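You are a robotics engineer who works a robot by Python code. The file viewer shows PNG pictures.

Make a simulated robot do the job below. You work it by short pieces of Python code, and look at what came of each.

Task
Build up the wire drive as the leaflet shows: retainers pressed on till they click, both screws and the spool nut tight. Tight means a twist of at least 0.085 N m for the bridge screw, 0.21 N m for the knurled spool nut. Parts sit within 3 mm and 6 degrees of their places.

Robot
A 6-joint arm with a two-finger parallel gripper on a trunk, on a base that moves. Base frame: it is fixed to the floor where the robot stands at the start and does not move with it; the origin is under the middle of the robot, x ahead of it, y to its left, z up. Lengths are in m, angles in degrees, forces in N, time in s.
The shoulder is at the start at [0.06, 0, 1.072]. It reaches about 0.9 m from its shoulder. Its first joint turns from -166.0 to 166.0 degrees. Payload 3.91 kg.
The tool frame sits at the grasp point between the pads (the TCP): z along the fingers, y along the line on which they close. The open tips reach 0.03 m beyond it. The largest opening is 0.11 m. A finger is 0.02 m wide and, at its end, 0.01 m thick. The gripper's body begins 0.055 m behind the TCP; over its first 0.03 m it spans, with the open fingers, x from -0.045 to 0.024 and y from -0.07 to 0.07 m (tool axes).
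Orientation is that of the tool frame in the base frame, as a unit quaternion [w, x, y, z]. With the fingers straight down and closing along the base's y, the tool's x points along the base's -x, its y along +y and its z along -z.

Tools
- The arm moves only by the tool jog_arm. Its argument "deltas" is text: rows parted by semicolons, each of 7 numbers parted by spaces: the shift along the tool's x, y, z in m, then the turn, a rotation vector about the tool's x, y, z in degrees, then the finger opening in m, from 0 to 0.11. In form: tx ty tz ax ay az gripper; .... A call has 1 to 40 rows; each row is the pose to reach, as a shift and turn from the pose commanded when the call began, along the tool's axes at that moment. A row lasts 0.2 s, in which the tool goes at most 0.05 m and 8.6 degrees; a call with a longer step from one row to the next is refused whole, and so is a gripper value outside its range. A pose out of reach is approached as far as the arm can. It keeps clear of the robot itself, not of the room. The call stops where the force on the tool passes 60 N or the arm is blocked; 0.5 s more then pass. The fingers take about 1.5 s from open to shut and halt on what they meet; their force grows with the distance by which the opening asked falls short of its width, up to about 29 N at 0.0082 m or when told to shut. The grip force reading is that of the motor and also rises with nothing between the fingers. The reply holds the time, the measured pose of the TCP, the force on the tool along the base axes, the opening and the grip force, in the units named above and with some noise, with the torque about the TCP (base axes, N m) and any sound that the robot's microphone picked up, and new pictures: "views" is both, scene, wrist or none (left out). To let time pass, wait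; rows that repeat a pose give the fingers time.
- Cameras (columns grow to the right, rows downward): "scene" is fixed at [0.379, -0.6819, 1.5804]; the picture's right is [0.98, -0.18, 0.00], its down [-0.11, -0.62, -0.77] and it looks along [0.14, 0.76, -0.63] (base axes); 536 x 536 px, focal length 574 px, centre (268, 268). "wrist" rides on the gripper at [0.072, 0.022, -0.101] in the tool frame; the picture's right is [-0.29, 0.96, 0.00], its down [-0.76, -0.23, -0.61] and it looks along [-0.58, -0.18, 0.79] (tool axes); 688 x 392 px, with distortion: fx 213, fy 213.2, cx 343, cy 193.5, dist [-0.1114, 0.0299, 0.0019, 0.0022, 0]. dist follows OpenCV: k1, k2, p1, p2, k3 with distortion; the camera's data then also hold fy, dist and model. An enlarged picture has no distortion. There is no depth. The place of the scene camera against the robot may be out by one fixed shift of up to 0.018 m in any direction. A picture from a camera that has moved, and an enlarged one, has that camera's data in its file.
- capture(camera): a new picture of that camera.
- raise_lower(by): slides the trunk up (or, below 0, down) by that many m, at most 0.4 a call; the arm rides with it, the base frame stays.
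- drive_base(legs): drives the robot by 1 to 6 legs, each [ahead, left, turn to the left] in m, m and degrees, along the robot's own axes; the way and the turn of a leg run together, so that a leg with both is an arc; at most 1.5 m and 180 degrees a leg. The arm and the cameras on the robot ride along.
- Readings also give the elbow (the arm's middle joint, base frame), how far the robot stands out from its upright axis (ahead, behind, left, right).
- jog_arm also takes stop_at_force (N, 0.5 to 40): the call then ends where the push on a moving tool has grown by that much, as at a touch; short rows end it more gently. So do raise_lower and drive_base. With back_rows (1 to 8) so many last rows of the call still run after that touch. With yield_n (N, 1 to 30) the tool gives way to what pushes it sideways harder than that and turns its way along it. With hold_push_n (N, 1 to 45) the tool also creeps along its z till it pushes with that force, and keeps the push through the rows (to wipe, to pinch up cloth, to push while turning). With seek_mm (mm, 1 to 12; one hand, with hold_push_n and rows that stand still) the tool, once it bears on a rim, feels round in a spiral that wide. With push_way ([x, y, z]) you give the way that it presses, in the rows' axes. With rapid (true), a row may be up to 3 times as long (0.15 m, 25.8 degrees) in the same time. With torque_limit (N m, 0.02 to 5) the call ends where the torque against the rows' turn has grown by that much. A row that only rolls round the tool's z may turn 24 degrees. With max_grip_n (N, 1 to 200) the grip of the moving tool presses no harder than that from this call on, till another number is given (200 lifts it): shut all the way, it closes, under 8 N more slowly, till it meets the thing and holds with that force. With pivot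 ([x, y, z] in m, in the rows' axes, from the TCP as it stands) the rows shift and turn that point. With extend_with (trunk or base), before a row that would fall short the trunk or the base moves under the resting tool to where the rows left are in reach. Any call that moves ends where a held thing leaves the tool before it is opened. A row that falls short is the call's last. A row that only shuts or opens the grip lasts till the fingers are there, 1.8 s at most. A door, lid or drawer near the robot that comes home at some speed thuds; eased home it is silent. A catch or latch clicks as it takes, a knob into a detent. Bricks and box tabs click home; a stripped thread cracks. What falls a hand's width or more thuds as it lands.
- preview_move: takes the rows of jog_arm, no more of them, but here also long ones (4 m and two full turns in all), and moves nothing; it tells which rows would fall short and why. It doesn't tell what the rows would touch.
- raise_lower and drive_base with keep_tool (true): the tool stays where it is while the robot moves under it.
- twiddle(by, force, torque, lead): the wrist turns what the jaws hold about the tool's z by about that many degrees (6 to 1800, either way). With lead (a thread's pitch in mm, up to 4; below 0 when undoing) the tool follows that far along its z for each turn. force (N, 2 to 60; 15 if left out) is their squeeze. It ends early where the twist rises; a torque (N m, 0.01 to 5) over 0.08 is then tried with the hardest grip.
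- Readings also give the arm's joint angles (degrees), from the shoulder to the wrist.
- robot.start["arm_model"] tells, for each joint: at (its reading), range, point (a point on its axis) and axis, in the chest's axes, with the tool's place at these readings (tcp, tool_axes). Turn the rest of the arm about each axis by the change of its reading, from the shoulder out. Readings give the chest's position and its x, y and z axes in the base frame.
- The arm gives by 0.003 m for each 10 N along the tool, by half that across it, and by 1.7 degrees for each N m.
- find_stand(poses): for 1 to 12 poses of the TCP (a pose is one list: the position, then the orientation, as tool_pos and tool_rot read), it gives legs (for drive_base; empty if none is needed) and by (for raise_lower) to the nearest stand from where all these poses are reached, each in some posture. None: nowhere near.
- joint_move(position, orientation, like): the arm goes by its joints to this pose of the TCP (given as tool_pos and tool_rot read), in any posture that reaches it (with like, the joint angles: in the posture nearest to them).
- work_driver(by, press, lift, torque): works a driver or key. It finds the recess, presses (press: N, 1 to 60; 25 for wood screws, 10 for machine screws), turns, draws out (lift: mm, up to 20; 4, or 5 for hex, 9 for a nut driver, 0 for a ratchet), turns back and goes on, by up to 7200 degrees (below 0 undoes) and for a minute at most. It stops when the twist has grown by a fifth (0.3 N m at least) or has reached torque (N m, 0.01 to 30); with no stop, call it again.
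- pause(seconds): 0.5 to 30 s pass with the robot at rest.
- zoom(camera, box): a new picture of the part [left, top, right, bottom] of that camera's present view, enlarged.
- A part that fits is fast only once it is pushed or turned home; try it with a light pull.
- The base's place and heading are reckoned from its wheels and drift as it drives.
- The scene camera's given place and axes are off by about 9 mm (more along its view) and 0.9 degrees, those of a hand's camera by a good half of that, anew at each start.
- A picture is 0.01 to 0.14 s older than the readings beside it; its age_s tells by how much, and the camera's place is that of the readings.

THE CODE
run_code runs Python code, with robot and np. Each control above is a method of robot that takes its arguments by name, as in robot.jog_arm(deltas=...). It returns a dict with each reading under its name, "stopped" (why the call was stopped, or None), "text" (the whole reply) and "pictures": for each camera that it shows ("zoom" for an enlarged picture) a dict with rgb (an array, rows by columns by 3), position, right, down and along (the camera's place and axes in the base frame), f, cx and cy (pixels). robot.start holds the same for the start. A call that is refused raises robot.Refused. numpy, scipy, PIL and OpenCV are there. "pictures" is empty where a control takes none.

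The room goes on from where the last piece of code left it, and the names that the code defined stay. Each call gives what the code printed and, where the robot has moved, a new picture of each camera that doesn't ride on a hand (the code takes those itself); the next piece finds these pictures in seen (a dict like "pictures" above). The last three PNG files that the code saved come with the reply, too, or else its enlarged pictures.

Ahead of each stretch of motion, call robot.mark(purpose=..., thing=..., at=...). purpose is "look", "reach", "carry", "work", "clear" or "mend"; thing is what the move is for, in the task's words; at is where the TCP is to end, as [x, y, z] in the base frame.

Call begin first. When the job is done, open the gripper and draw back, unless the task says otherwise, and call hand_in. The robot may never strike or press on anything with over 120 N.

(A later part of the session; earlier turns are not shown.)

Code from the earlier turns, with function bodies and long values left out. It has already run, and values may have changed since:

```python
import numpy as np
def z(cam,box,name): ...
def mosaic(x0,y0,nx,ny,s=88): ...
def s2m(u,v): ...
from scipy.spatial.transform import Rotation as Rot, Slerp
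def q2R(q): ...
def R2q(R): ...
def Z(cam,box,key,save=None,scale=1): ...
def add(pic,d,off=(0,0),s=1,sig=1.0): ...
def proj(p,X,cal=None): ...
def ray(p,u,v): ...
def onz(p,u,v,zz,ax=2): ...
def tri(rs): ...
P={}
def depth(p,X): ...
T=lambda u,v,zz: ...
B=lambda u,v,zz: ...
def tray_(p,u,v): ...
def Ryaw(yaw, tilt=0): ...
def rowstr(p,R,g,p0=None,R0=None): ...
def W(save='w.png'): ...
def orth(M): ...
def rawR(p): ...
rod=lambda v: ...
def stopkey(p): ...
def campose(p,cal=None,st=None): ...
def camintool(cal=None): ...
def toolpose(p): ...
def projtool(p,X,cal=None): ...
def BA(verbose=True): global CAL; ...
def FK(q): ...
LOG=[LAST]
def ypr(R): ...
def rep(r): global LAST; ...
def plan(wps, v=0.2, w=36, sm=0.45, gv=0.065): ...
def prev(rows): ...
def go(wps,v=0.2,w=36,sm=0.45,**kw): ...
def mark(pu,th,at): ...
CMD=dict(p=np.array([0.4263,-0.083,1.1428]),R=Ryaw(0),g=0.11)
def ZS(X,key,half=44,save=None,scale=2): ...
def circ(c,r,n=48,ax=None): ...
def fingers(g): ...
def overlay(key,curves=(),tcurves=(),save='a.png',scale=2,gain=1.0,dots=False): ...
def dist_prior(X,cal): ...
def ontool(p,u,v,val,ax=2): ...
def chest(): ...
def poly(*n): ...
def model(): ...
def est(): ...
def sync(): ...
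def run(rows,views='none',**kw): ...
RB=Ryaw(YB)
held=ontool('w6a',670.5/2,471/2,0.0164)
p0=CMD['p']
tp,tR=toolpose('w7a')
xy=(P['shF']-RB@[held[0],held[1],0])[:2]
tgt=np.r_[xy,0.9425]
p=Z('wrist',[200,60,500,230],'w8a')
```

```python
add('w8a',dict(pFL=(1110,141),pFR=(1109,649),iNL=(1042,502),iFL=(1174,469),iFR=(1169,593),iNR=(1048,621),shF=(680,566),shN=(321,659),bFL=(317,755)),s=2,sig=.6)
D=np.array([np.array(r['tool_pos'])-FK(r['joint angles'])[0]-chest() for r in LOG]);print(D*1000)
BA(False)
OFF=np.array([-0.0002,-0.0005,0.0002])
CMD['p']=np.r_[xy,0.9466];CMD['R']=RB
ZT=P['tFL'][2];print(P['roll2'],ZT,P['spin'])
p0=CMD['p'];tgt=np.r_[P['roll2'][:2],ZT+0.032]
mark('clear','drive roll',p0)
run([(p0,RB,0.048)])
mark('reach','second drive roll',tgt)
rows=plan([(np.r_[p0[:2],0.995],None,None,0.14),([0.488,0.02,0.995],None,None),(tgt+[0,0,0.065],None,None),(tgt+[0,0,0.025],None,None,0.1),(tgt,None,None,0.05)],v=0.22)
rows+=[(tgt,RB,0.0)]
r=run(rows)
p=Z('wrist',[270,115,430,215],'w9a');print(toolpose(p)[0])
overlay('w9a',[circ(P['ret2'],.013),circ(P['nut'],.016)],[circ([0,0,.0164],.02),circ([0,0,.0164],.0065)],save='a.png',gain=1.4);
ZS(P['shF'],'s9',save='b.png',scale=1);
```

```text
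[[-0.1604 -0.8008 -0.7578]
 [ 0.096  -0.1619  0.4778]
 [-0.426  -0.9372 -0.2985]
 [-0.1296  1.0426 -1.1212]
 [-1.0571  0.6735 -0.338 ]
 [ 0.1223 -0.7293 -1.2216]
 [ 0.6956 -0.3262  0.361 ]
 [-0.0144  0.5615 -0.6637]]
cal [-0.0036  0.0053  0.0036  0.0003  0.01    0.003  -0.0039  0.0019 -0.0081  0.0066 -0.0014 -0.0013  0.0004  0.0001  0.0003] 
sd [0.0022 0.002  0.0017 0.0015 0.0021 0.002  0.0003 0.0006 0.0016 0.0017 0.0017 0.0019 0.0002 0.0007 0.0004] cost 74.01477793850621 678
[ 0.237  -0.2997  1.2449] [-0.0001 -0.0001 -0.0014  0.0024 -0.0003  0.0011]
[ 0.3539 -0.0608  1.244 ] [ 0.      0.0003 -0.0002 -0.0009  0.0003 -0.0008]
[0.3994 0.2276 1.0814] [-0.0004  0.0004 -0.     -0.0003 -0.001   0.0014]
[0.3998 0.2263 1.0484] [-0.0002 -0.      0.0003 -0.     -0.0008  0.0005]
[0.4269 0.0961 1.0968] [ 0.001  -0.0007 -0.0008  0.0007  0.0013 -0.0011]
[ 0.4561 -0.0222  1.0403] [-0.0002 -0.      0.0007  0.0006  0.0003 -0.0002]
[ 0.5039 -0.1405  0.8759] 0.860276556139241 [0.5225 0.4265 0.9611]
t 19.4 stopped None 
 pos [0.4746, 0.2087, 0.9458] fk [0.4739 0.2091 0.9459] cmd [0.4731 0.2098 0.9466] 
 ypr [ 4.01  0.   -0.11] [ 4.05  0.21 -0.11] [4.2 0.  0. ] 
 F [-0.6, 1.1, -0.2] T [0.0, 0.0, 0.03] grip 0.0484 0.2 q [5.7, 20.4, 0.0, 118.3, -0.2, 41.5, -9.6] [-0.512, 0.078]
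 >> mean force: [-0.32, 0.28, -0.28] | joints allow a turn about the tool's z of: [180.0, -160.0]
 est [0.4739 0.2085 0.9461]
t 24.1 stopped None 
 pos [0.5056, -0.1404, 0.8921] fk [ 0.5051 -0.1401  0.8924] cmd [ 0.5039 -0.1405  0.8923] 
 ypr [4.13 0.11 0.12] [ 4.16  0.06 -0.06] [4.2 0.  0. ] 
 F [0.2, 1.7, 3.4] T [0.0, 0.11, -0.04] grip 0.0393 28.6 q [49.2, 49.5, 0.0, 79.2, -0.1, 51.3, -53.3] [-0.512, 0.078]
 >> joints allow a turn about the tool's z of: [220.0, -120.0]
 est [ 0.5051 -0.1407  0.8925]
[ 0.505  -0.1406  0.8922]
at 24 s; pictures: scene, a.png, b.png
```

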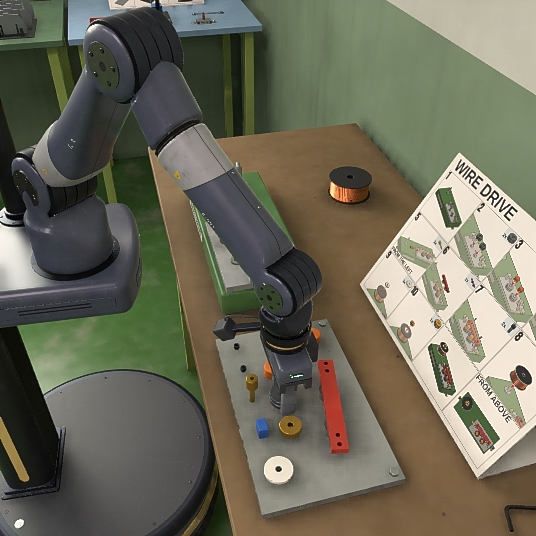

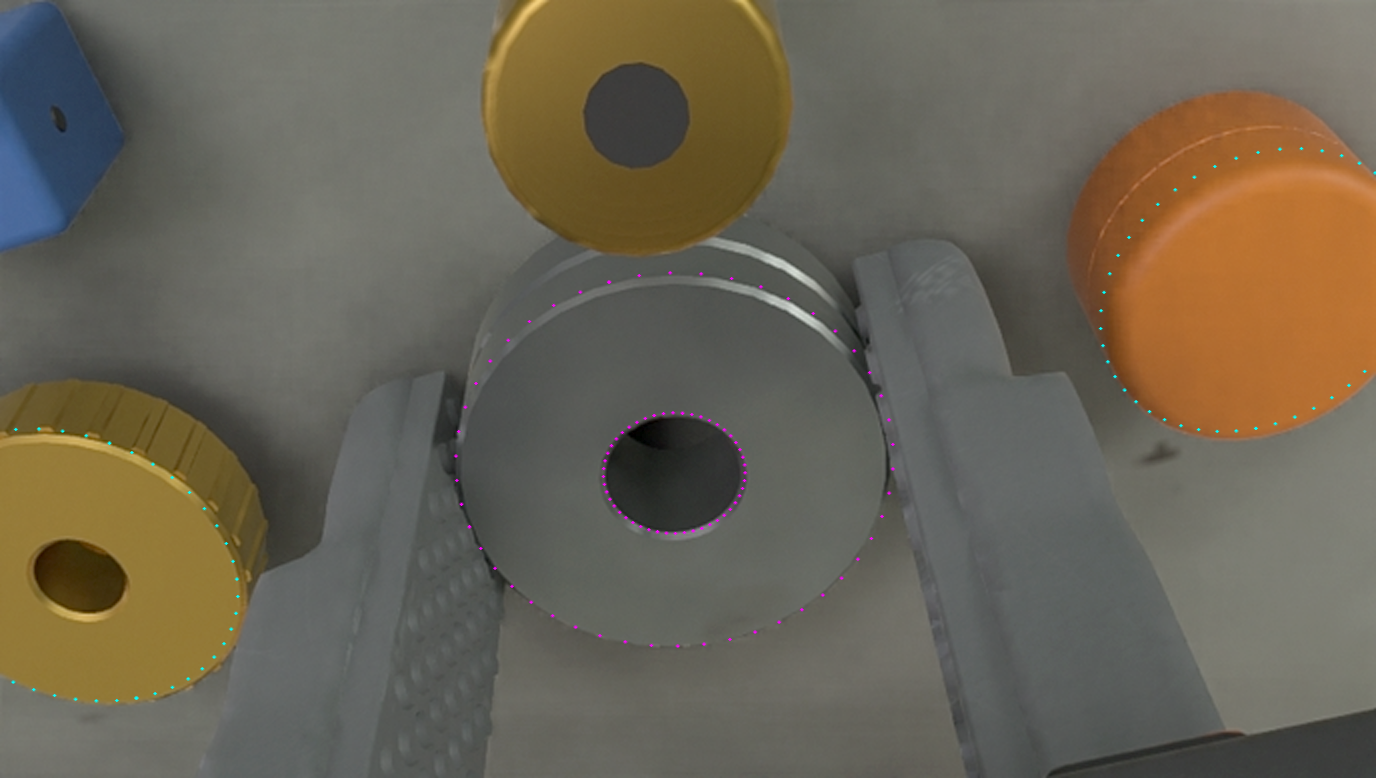

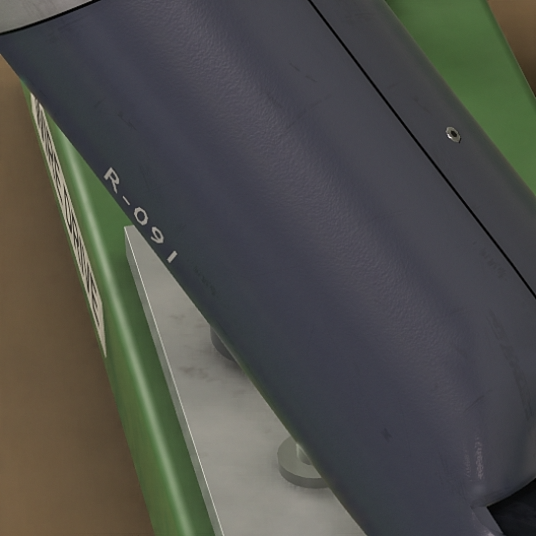

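```python
add('w9a',dict(tube=(636,117),nut=(79,581),sp1=(1161,454)),s=2,sig=.8)
Z('wrist',[215,95,315,165],'w9b');Z('wrist',[340,0,520,90],'w9c');Z('wrist',[100,140,300,280],'w9d')
mark('carry','second drive roll',np.r_[P['shN'][:2],0.979])
p0=CMD['p']
r=go([(p0+[0,0,0.016],None,None)],v=0.05)
p=Z('wrist',[270,115,430,215],'w10a');print(toolpose(p)[0])
overlay('w10a',[],[circ([0,0,.0164],.02),circ([0,0,.0164],.0065)],save='a.png',gain=1.4);
overlay('w9b',[],[],save='b.png',gain=1.2);overlay('w9d',[[P[k]] for k in ('wash','nut','bh3','bh4','tNL')],[],save='c.png',gain=1.2);
```

```text
t 25.2 stopped None 
 pos [0.5053, -0.1401, 0.9072] fk [ 0.5061 -0.1395  0.909 ] cmd [ 0.5039 -0.1405  0.9083] 
 ypr [ 4.13 -0.    0.11] [ 4.2  -0.06 -0.09] [4.2 0.  0. ] 
 F [-0.8, -0.2, -1.6] T [0.01, -0.05, -0.01] grip 0.0393 28.9 q [49.1, 47.7, 0.0, 79.0, 0.0, 53.2, -53.3] [-0.512, 0.078]
 >> joints allow a turn about the tool's z of: [220.0, -120.0]
 est [ 0.5056 -0.1402  0.9086]
[ 0.5051 -0.1407  0.9087]
at 25 s; pictures: scene, a.png, b.png, c.png
```

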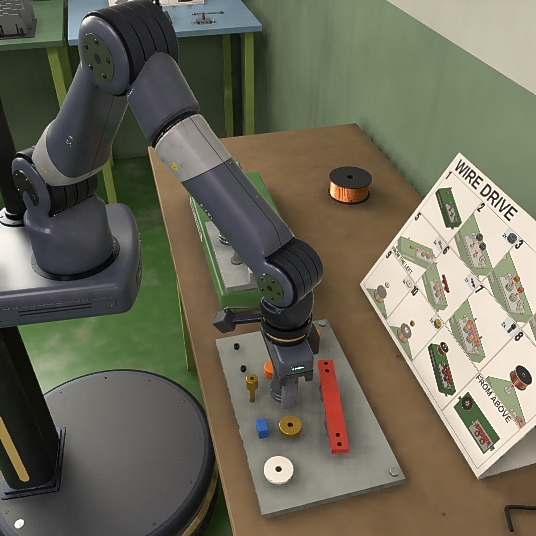

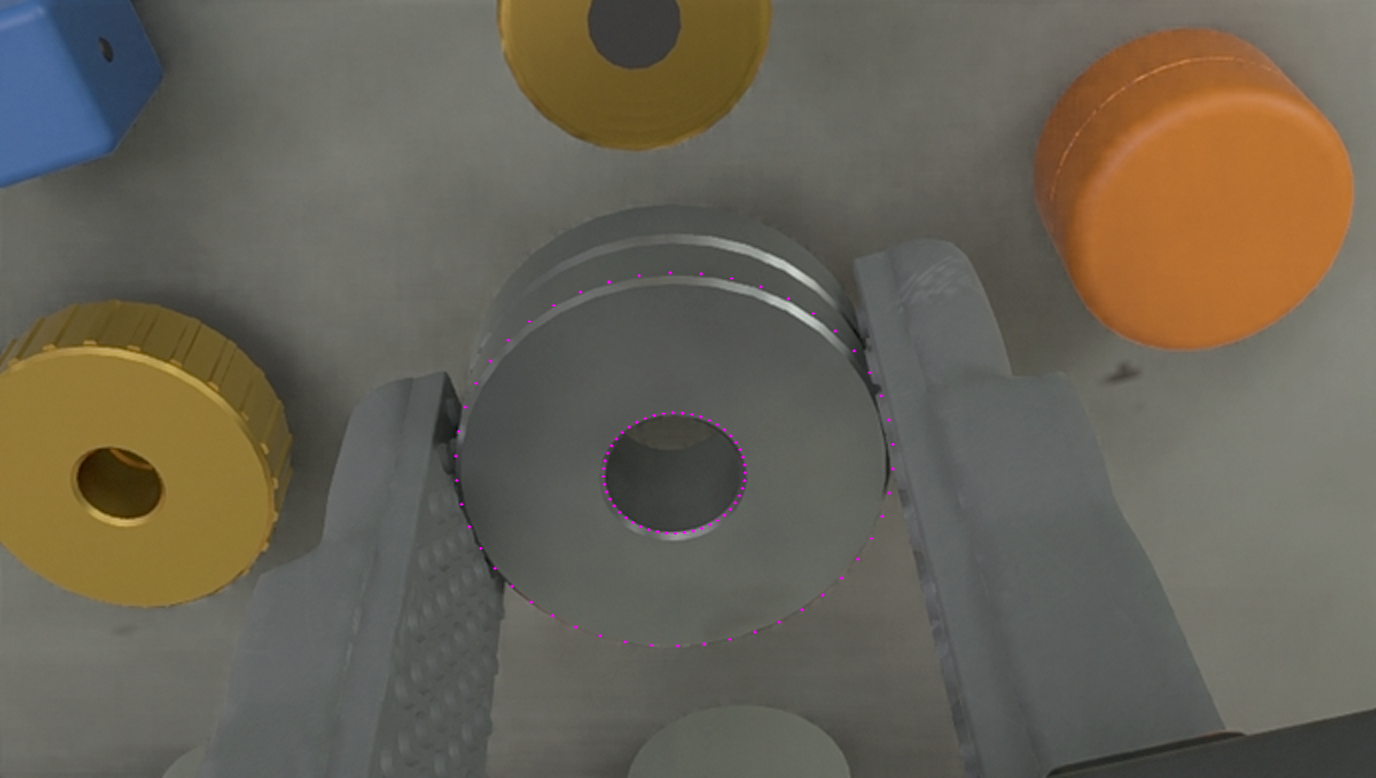

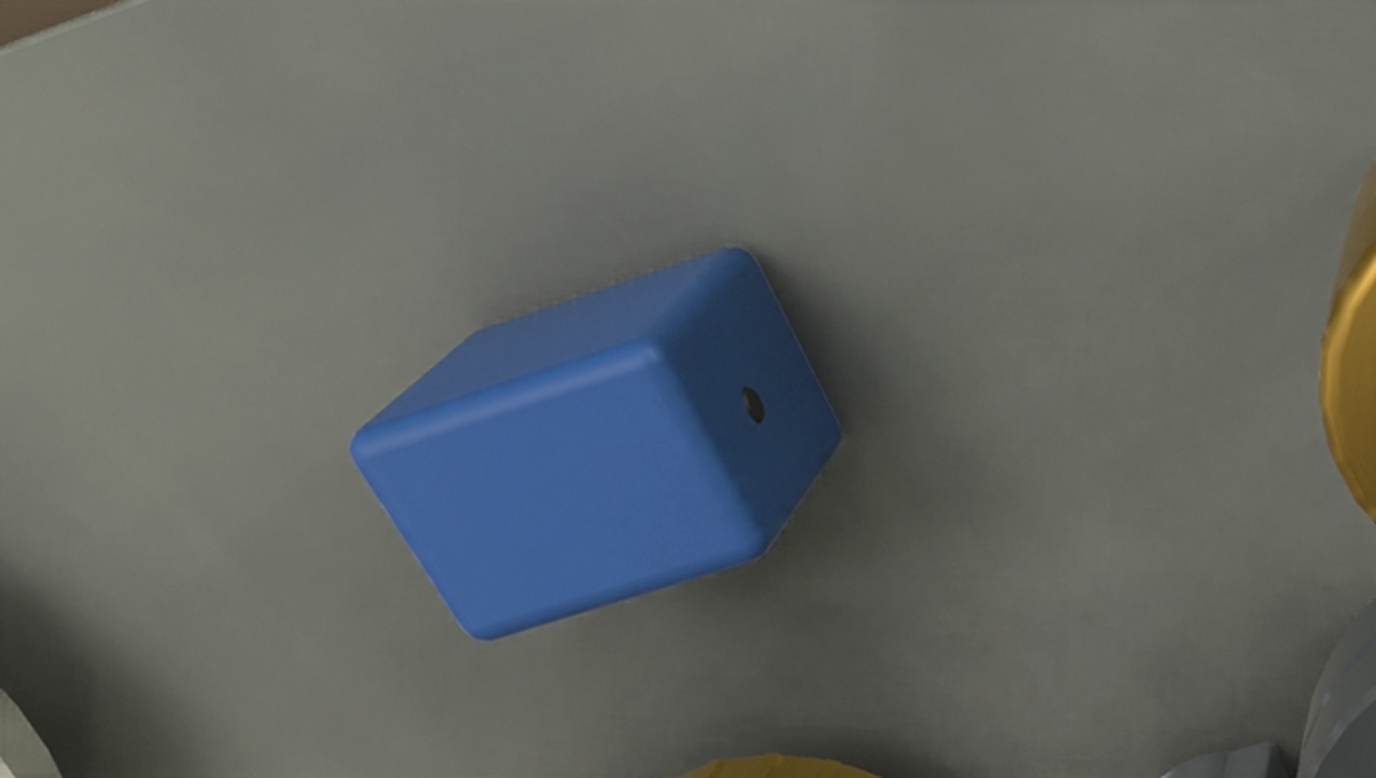

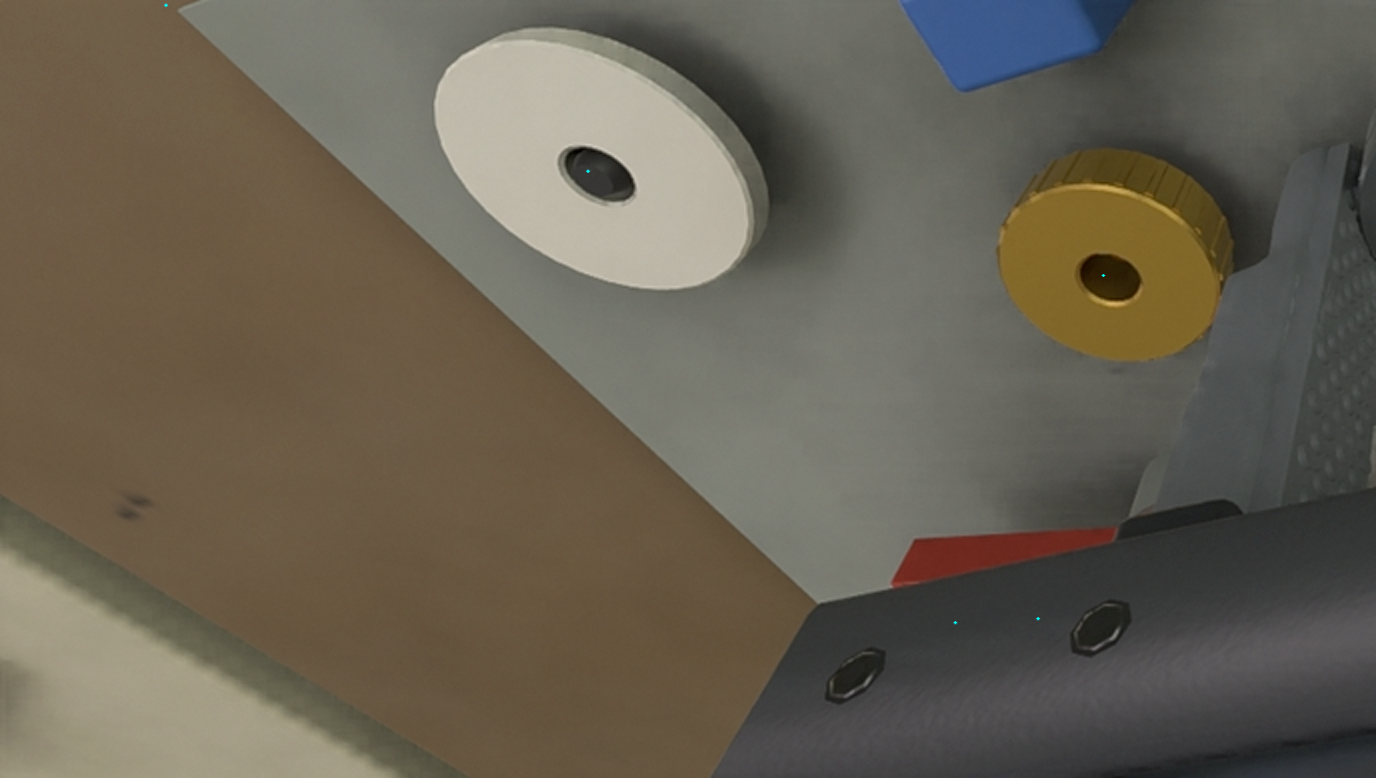

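```python
add('w9d',dict(tNL=(177,10),wash=(598,176),nut=(1109,279),sp3=(133,506)),s=2,sig=.7)
BA(False)
held=ontool('w10a',674/2,478/2,0.0164);print(held)
CMD['p']=CMD['p']+[0.001,0,0]
tgt=P['shN']-RB@[held[0],held[1],0.032]+[0,0,0.006]
p0=CMD['p']
r=go([(np.r_[p0[:2],0.935],RB,None),([p0[0]-.006,p0[1]+0.1,0.992],None,None),(np.r_[tgt[:2],0.992],None,None),(tgt,None,None,0.04)],v=0.15)
p=Z('wrist',[200,60,500,230],'w11a')
tp,tR=toolpose(p);print(tp,P['shN'])
overlay('w11a',model(),[circ(held,.02)],save='a.png',gain=1.4);
```

```text
cal [-0.0026  0.0055  0.0038  0.0005  0.0091  0.0019 -0.004   0.0019 -0.0081  0.0065 -0.0007 -0.0023  0.0004  0.0001  0.0003] 
sd [0.0021 0.002  0.0017 0.0015 0.002  0.0018 0.0003 0.0006 0.0016 0.0017 0.0015 0.0017 0.0002 0.0007 0.0004] cost 76.40282445131386 698
[ 0.237  -0.2997  1.2449] [-0.0002  0.0003 -0.001   0.0022 -0.0001  0.0011]
[ 0.3539 -0.0608  1.244 ] [ 0.      0.0004  0.0001 -0.0012  0.0005 -0.0008]
[0.3994 0.2276 1.0814] [-0.0004  0.0004 -0.     -0.0002 -0.0009  0.0013]
[0.3998 0.2263 1.0484] [-0.0001 -0.0001  0.0003  0.     -0.0007  0.0005]
[0.4269 0.0961 1.0968] [ 0.0011 -0.0007 -0.0007  0.0006  0.0015 -0.0011]
[ 0.4317 -0.1235  0.9935] [-0.0003 -0.0003 -0.0004  0.0003 -0.0005 -0.0002]
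[ 0.4561 -0.0222  1.0403] [-0.      0.0002  0.0009  0.0005  0.0003 -0.0002]
[-0.0003 -0.0001  0.0164]
t 28.7 stopped None 
 pos [0.4772, 0.1465, 0.9777] fk [0.4776 0.1467 0.977 ] cmd [0.4772 0.146  0.9771] 
 ypr [4.13 0.   0.  ] [ 4.17  0.02 -0.08] [4.2 0.  0. ] 
 F [-0.8, -0.4, -1.5] T [0.02, 0.0, 0.0] grip 0.0393 28.5 q [17.1, 17.7, 0.0, 113.9, -0.1, 48.4, -21.2] [-0.512, 0.078]
 >> joints allow a turn about the tool's z of: [190.0, -150.0]
 est [0.4773 0.1461 0.9775]
[0.4782 0.1461 0.9759] [0.4775 0.1459 0.9391]
at 29 s; pictures: scene, a.png
```

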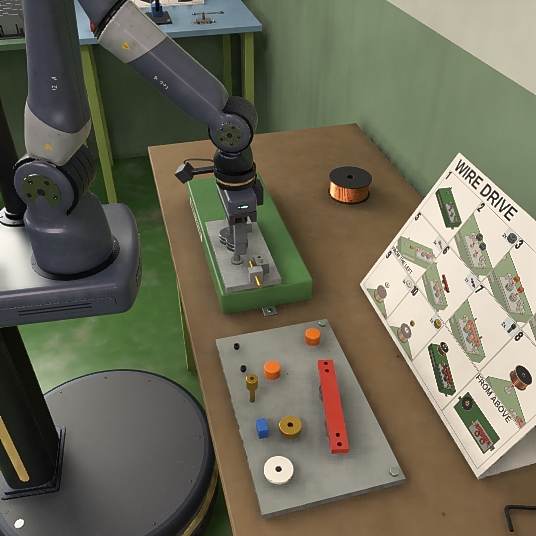

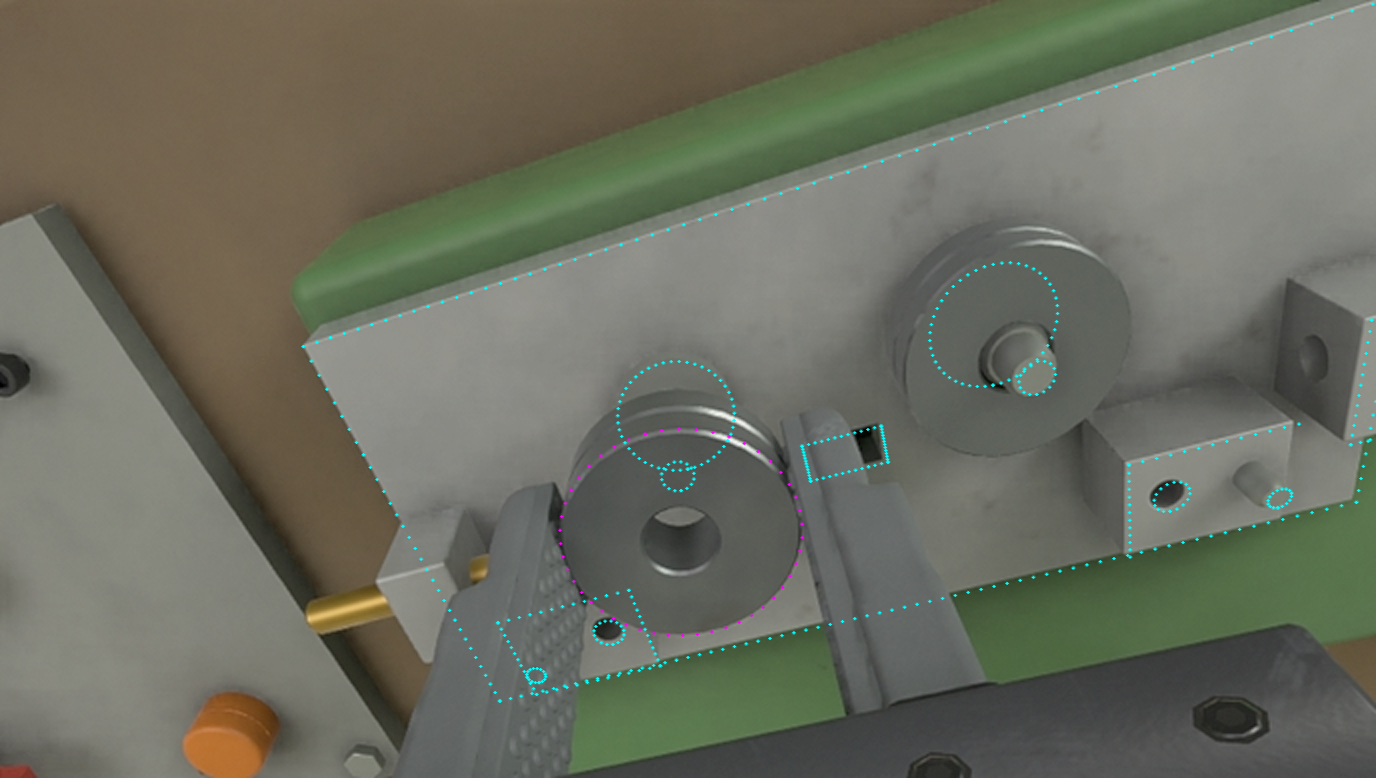

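```python
add('w11a',dict(pNL=(305,346),tFL=(33,213),holeN=(608,629),holeF=(1168,493),shF=(1034,377),aNL=(1127,462),aNR=(1127,553),aFL=(1292,424),pinF=(1279,498),pFR=(1354,498),inl=(1312,358),iNL=(1366,319),iNR=(1347,441),kFL=(881,426),kFR=(887,462),boltF=(363,763)),s=2,sig=.6)
BA(False)
tp,tR=toolpose('w11a');print(tp,P['shN'])
CMD['p']=(tp+est()[0])/2
xy=(P['shN']-RB@[held[0],held[1],0])[:2]
mark('carry','second drive roll',np.r_[xy,0.946])
r=go([(np.r_[xy,0.973],RB,None),(np.r_[xy,0.950],None,None),(np.r_[xy,0.943],None,None,0.01)],v=0.024,sm=0.3,stop_at_force=6)
p=Z('wrist',[200,60,500,230],'w12a')
overlay('w12a',model(),[circ(held,.02)],save='a.png',gain=1.4);print(toolpose(p)[0])
```

```text
cal [-0.0026  0.0054  0.0038  0.0004  0.0092  0.0024 -0.0039  0.0018 -0.0081  0.006  -0.0009 -0.0021  0.0004  0.0001  0.0003] 
sd [0.0021 0.002  0.0017 0.0015 0.0019 0.0018 0.0003 0.0006 0.0016 0.0016 0.0014 0.0016 0.0002 0.0007 0.0004] cost 92.9123118184624 736
[ 0.237  -0.2997  1.2449] [-0.0001  0.0003 -0.0009  0.0031 -0.0002  0.0012]
[ 0.3539 -0.0608  1.244 ] [ 0.0001  0.0003  0.0002 -0.0006  0.0003 -0.0007]
[0.3994 0.2276 1.0814] [-0.0005  0.0004  0.0002 -0.0002 -0.0008  0.0012]
[0.3998 0.2263 1.0484] [-0.0002 -0.0001  0.0004  0.0002 -0.0007  0.0002]
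[0.405  0.1631 1.0773] [ 0.      0.0002 -0.0008 -0.0019 -0.0001 -0.0004]
[0.4269 0.0961 1.0968] [ 0.001  -0.0007 -0.0006  0.0009  0.0016 -0.0005]
[ 0.4317 -0.1235  0.9935] [-0.0003 -0.0004 -0.0003  0.0006 -0.0005 -0.0001]
[ 0.4561 -0.0222  1.0403] [-0.      0.0001  0.0011  0.0009  0.0003 -0.    ]
[0.4781 0.1461 0.9768] [0.4776 0.1459 0.939 ]
t 31.4 stopped stopped in row 11: the force on the tool changed by as much as was asked; the commanded pose now lies on the row's line, as far along as the tool got 
 pos [0.4768, 0.1461, 0.9471] fk [0.4767 0.1471 0.9467] cmd [0.4772 0.146  0.943 ] 
 ypr [4.13 0.   0.  ] [ 4.17  0.02 -0.08] [4.2 0.  0. ] 
 F [-0.2, -0.1, -0.4] T [-0.04, 0.02, 0.01] grip 0.0393 28.3 q [17.1, 22.0, 0.0, 115.7, -0.1, 42.3, -21.2] [-0.512, 0.078]
 >> joints allow a turn about the tool's z of: [190.0, -150.0] | stopped in row 11: the force on the tool changed by as much as was asked; the commanded pose now lies on the row's line, as far along as the tool got
 est [0.4765 0.1462 0.947 ]
sync [0.4765 0.1462 0.947 ] [ 4.16  0.01 -0.05]
[0.4766 0.147  0.9456]
at 31 s; pictures: scene, a.png
```

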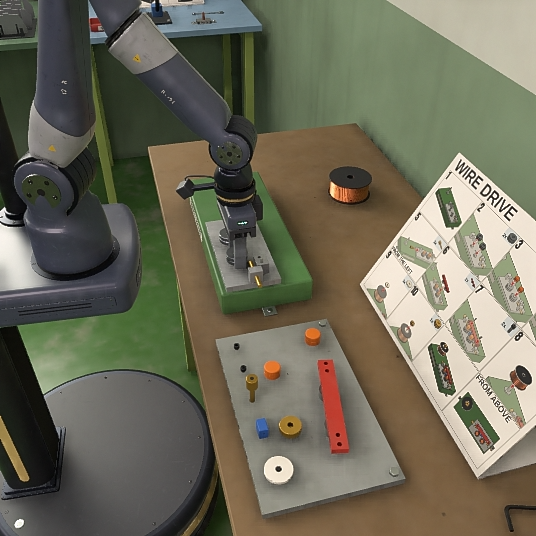

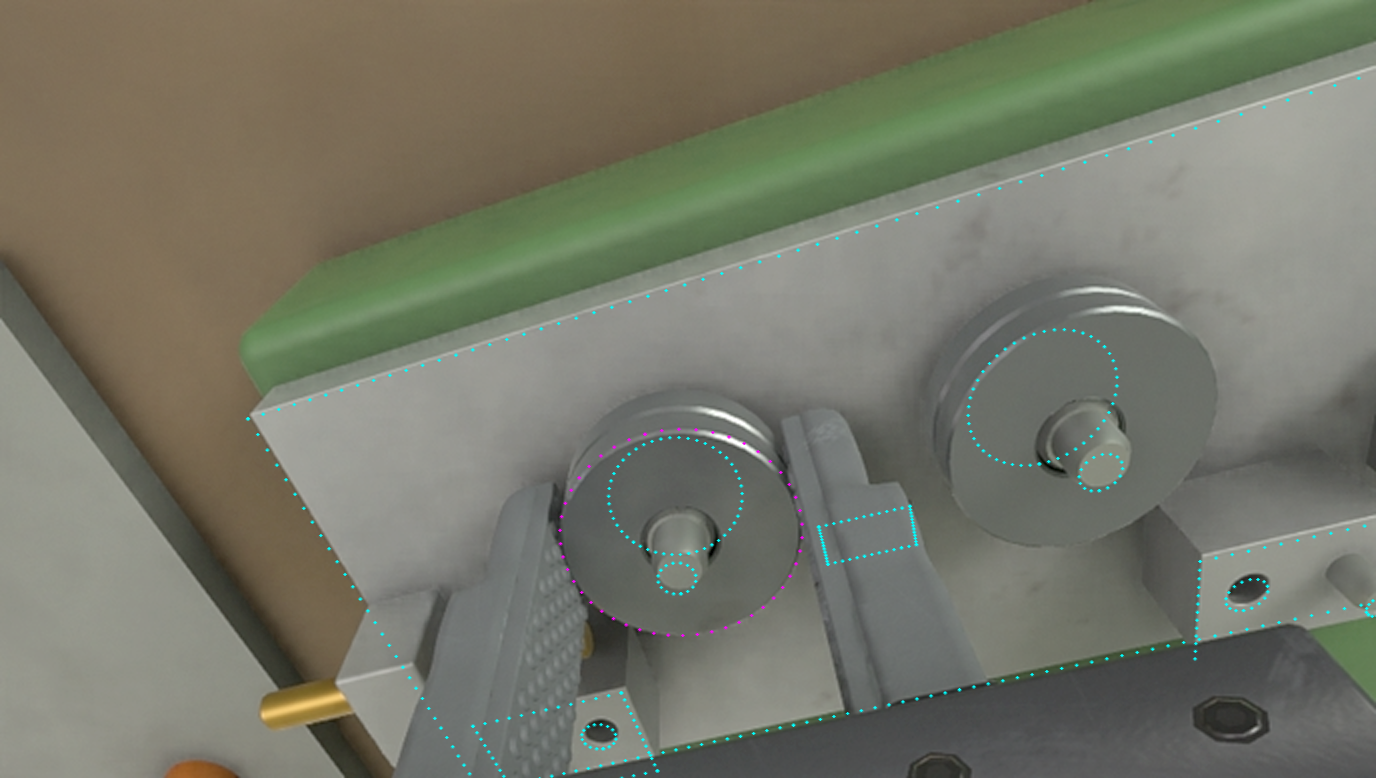

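```python
add('w12a',dict(pNL=(251,414),holeN=(601,732),holeF=(1249,589),shF=(1103,468),shN=(679,576),aNL=(1202,555),bFL=(626,688)),s=2,sig=.6)
BA(False)
CMD['p']=np.r_[xy+[-0.0004,0.0002],0.9468];CMD['R']=RB
ZT=P['tFL'][2];print(P['ret1'],P['ret2'],ZT)
p0=CMD['p'];tgt=np.r_[P['ret1'][:2],ZT+0.035]
mark('clear','second drive roll',p0)
run([(p0,RB,0.047)])
mark('reach','retainer',tgt)
rows=plan([(np.r_[p0[:2],0.992],None,None,0.14),([0.545,0.03,0.992],None,0.038),(tgt+[0,0,0.055],None,None),(tgt+[0,0,0.02],None,None,0.1),(tgt,None,None,0.05)],v=0.2)
rows+=[(tgt,RB,0.0)]
r=run(rows)
p=Z('wrist',[270,115,430,215],'w13a');print(toolpose(p)[0])
overlay('w13a',[[P['sp2']],[P['boltF']],[P['tFR']]],[circ([0,0,.0185],.013),circ([0,0,.035],.013)],save='a.png',gain=1.4);
ZS(P['shN'],'s13',save='b.png',scale=1.5);Z('wrist',[200,0,688,260],'w13b','c.png',2);
```

```text
cal [-0.0025  0.0054  0.0038  0.0004  0.009   0.0024 -0.004   0.0018 -0.0082  0.0059 -0.0008 -0.0022  0.0004  0.0001  0.0003] 
sd [0.0021 0.002  0.0017 0.0015 0.0019 0.0018 0.0003 0.0006 0.0016 0.0016 0.0014 0.0016 0.0002 0.0007 0.0004] cost 97.17327883850183 756
[ 0.237  -0.2997  1.2449] [-0.0001  0.0003 -0.0009  0.0032 -0.0002  0.0011]
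[ 0.3539 -0.0608  1.244 ] [ 0.0002  0.0003  0.0002 -0.0005  0.0003 -0.0008]
[0.3994 0.2276 1.0814] [-0.0004  0.0003  0.0002  0.0001 -0.0006  0.001 ]
[0.3998 0.2263 1.0484] [-0.0001 -0.0001  0.0004  0.0005 -0.0004 -0.0002]
[0.4032 0.1642 1.0468] [-0.0004  0.0004 -0.0002 -0.0011 -0.0006  0.0008]
[0.405  0.1631 1.0773] [ 0.0001  0.0001 -0.0008 -0.0017 -0.     -0.0005]
[0.4269 0.0961 1.0968] [ 0.0011 -0.0007 -0.0005  0.001   0.0016 -0.0006]
[ 0.4317 -0.1235  0.9935] [-0.0003 -0.0004 -0.0003  0.0006 -0.0004 -0.0001]
[ 0.4561 -0.0222  1.0403] [ 0.0001  0.      0.0011  0.001   0.0004 -0.0001]
[ 0.5793 -0.0297  0.8762] [ 0.4984 -0.0888  0.8762] 0.8599113576137948
t 31.9 stopped None 
 pos [0.4758, 0.1465, 0.9466] fk [0.4759 0.1462 0.9464] cmd [0.4768 0.1462 0.9468] 
 ypr [4.13 0.11 0.  ] [ 4.17  0.02 -0.08] [4.2 0.  0. ] 
 F [0.2, 0.5, 0.6] T [0.01, 0.03, 0.0] grip 0.0471 0.1 q [17.3, 22.0, 0.0, 115.8, -0.1, 42.2, -21.4] [-0.512, 0.078]
 >> mean force: [-0.3, 0.11, -0.72] | joints allow a turn about the tool's z of: [190.0, -150.0]
 est [0.4757 0.1458 0.9467]
t 35.3 stopped None 
 pos [0.5795, -0.0299, 0.8957] fk [ 0.5793 -0.0297  0.8968] cmd [ 0.5793 -0.0297  0.8949] 
 ypr [ 4.13  0.   -0.11] [ 4.26 -0.04 -0.13] [4.2 0.  0. ] 
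 F [0.7, 0.5, 0.3] T [0.0, -0.01, -0.02] grip 0.0247 28.8 q [33.8, 47.0, 0.0, 83.3, -0.1, 49.6, -38.0] [-0.512, 0.078]
 >> joints allow a turn about the tool's z of: [210.0, -130.0]
 est [ 0.5792 -0.0303  0.8966]
[ 0.5793 -0.0294  0.8961]
at 35 s; pictures: scene, a.png, b.png, c.png
```

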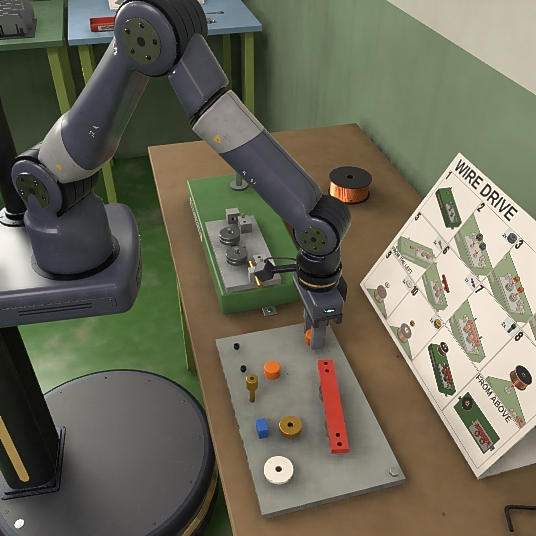

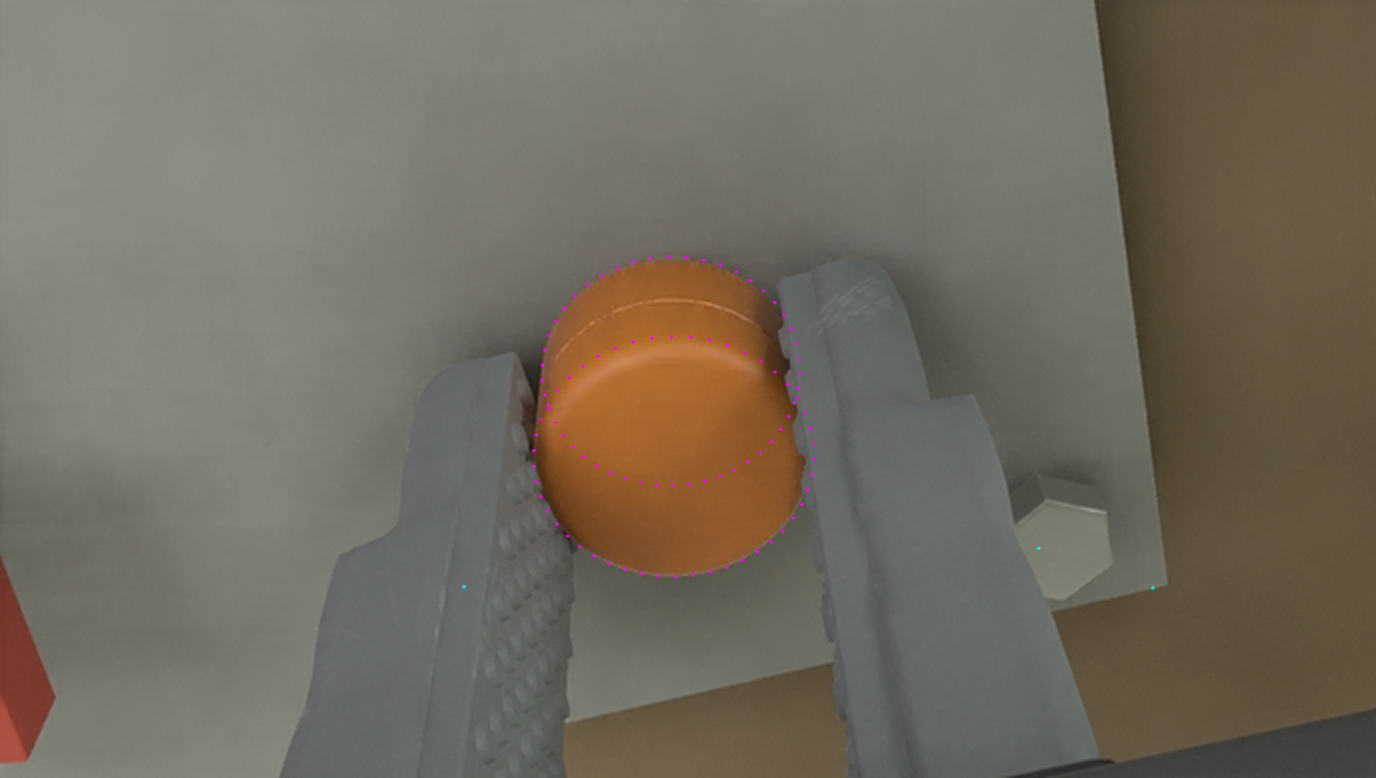

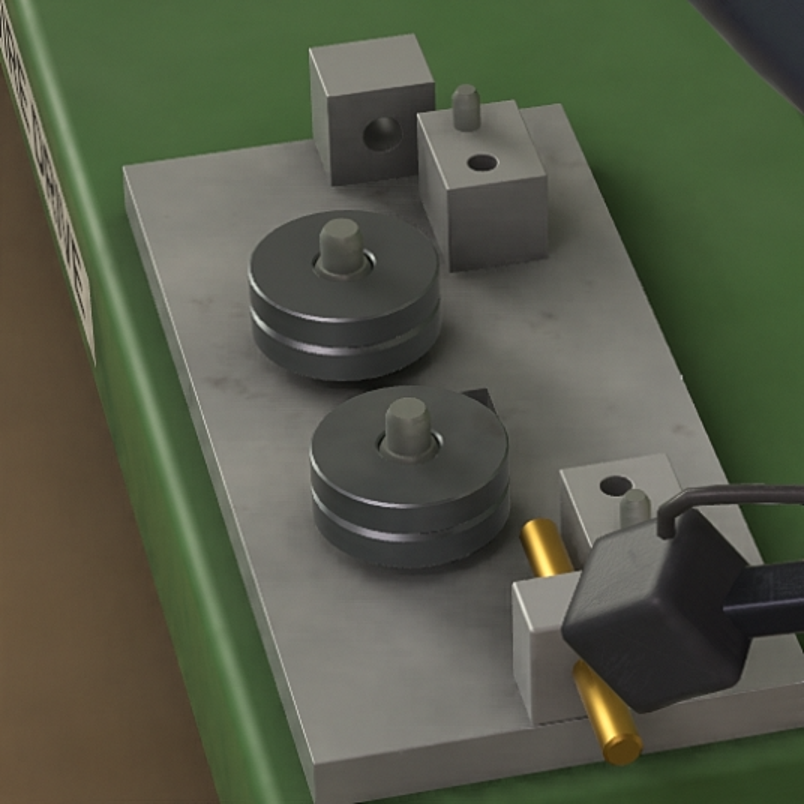

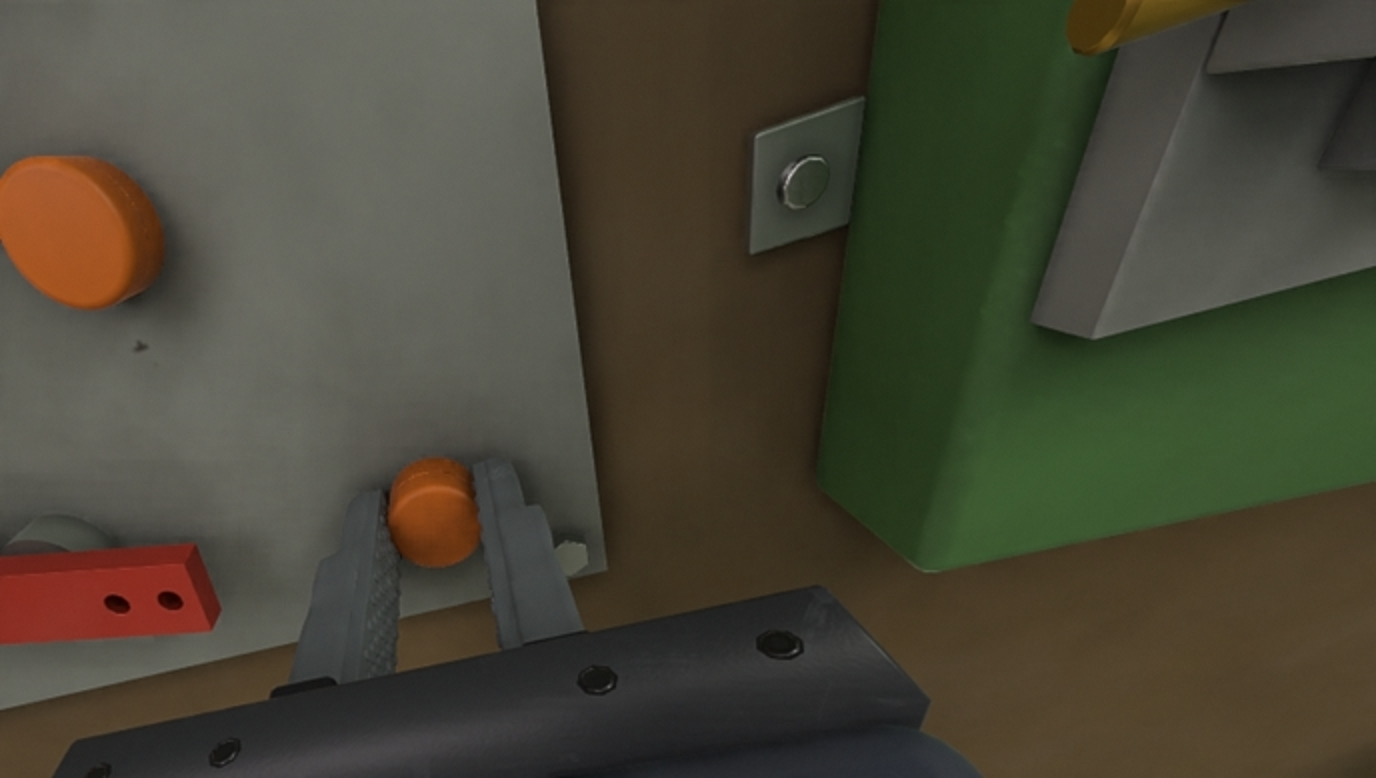

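```python
add('w13b',dict(sp1=(140,346),tFR=(606,570),bh1=(170,601),bh2=(117,604),tab=(806,182),pNR=(1095,339)),s=2,sig=.5)
add('w13a',dict(tFR=(1167,585)),s=2,sig=.8)
import io,contextlib
def BAq():
    f=io.StringIO()
    with contextlib.redirect_stdout(f): BA(False)
    print(f.getvalue().split('\n')[0],f.getvalue().split('cost')[1].split('\n')[0])
BAq();tp,tR=toolpose('w13a');print(tp,P['tFL'])
held=np.array([0,0,tp[2]-P['tFL'][2]])
CMD['p']=CMD['p']+[0,-0.0003,0.0008]
tgt=P['shF']-RB@held+[0,0,0.005]
mark('carry','retainer',tgt)
p0=CMD['p']
r=go([(np.r_[p0[:2],0.93],RB,None,0.1),([p0[0]-.02,p0[1]+0.05,0.995],None,None),(np.r_[tgt[:2],0.995],None,None),(tgt,None,None,0.04)],v=0.16)
p=Z('wrist',[200,60,500,230],'w14a')
tp,tR=toolpose(p);print(tp,P['shF'])
overlay('w14a',model(),[circ([0,0,.0185],.013),circ([0,0,.035],.013)],save='a.png',gain=1.4);
```

```text
cal [-0.0021  0.0053  0.004   0.0004  0.0085  0.0019 -0.004   0.0018 -0.0082  0.0058 -0.0005 -0.0025  0.0004  0.0001  0.0003]   99.95119933926384 776
[ 0.5792 -0.0305  0.896 ] [0.4183 0.0035 0.86  ]
t 38.6 stopped None 
 pos [0.471, 0.2093, 0.978] fk [0.4711 0.2102 0.9785] cmd [0.4724 0.2096 0.9802] 
 ypr [ 4.13  0.   -0.11] [ 4.17  0.01 -0.09] [4.2 0.  0. ] 
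 F [0.1, -0.1, -0.4] T [-0.02, -0.01, -0.03] grip 0.0246 28.8 q [5.6, 15.0, 0.0, 117.1, -0.1, 47.9, -9.7] [-0.512, 0.078]
 >> joints allow a turn about the tool's z of: [180.0, -160.0]
 est [0.4708 0.2094 0.9785]
[0.4709 0.211  0.9796] [0.4724 0.2096 0.9392]
at 39 s; pictures: scene, a.png
```

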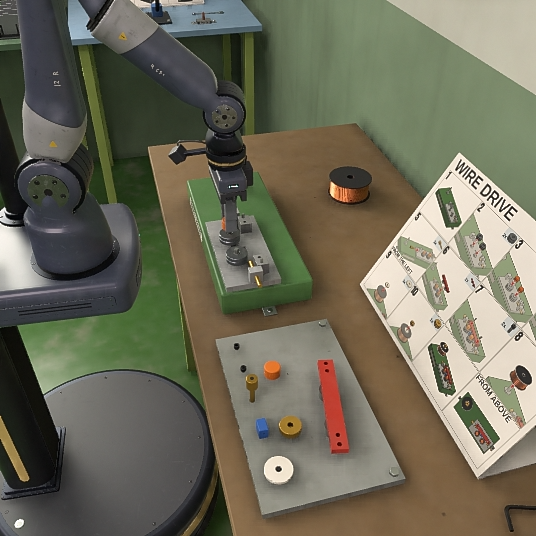

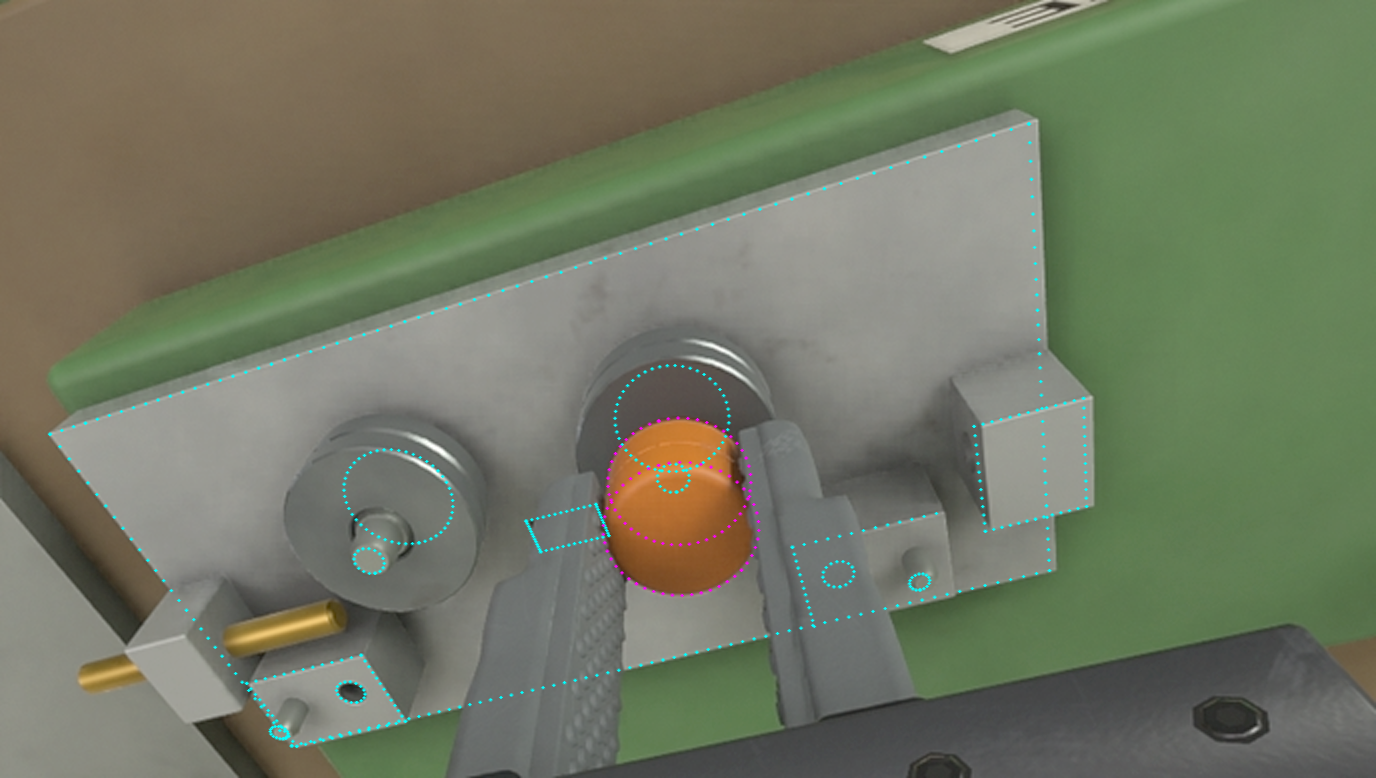

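```python
add('w14a',dict(pNL=(52,434),pFL=(1038,120),pFR=(1056,570),iNL=(982,424),iFL=(1093,396),iFR=(1094,505),iNR=(992,530),holeN=(353,692),bFL=(364,655),bFR=(408,721),shN=(372,560),aFL=(944,512),pinF=(924,582)),s=2,sig=.6)
BAq();tp,tR=toolpose('w14a');print(tp,ypr(tR),P['shF'])
CMD['p']=tp.copy()
xy=P['shF'][:2]
mark('carry','retainer',np.r_[xy,0.969])
r=go([(np.r_[xy,0.9772],RB,None,0.008),(np.r_[xy,0.964],None,None,0.012)],sm=0.3,stop_at_force=7)
p=Z('wrist',[270,115,430,215],'w15a');print(toolpose(p)[0])
overlay('w15a',[circ(np.r_[xy,0.9305],.02)],[circ([0,0,.0185],.013),circ([0,0,.035],.013)],save='a.png',gain=1.4,scale=1.5);
ZS(P['shF'],'s15',half=25,save='b.png',scale=1);
```

```text
cal [-0.002   0.0056  0.004   0.0008  0.0084  0.0019 -0.004   0.0018 -0.0082  0.0061 -0.0004 -0.0025  0.0004  0.0001  0.0003]   104.29482735781323 808
[0.4713 0.2101 0.9789] [ 4.15 -0.04 -0.1 ] [0.4723 0.2098 0.9392]
t 40.9 stopped stopped in row 9: the force on the tool changed by as much as was asked; the commanded pose now lies on the row's line, as far along as the tool got 
 pos [0.4724, 0.2105, 0.9682] fk [0.4726 0.2099 0.9679] cmd [0.4723 0.2098 0.964 ] 
 ypr [4.24 0.22 0.12] [4.2  0.09 0.  ] [4.2 0.  0. ] 
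 F [-2.7, 1.7, 1.5] T [0.04, 0.12, -0.02] grip 0.0246 28.8 q [5.7, 16.8, 0.0, 117.4, 0.0, 45.9, -9.9] [-0.512, 0.078]
 >> joints allow a turn about the tool's z of: [180.0, -160.0] | stopped in row 9: the force on the tool changed by as much as was asked; the commanded pose now lies on the row's line, as far along as the tool got
 est [0.4724 0.2096 0.9682]
sync [0.4724 0.2096 0.9682] [4.22 0.15 0.05]
[0.4714 0.21   0.9681]
at 41 s; pictures: scene, a.png, b.png
```

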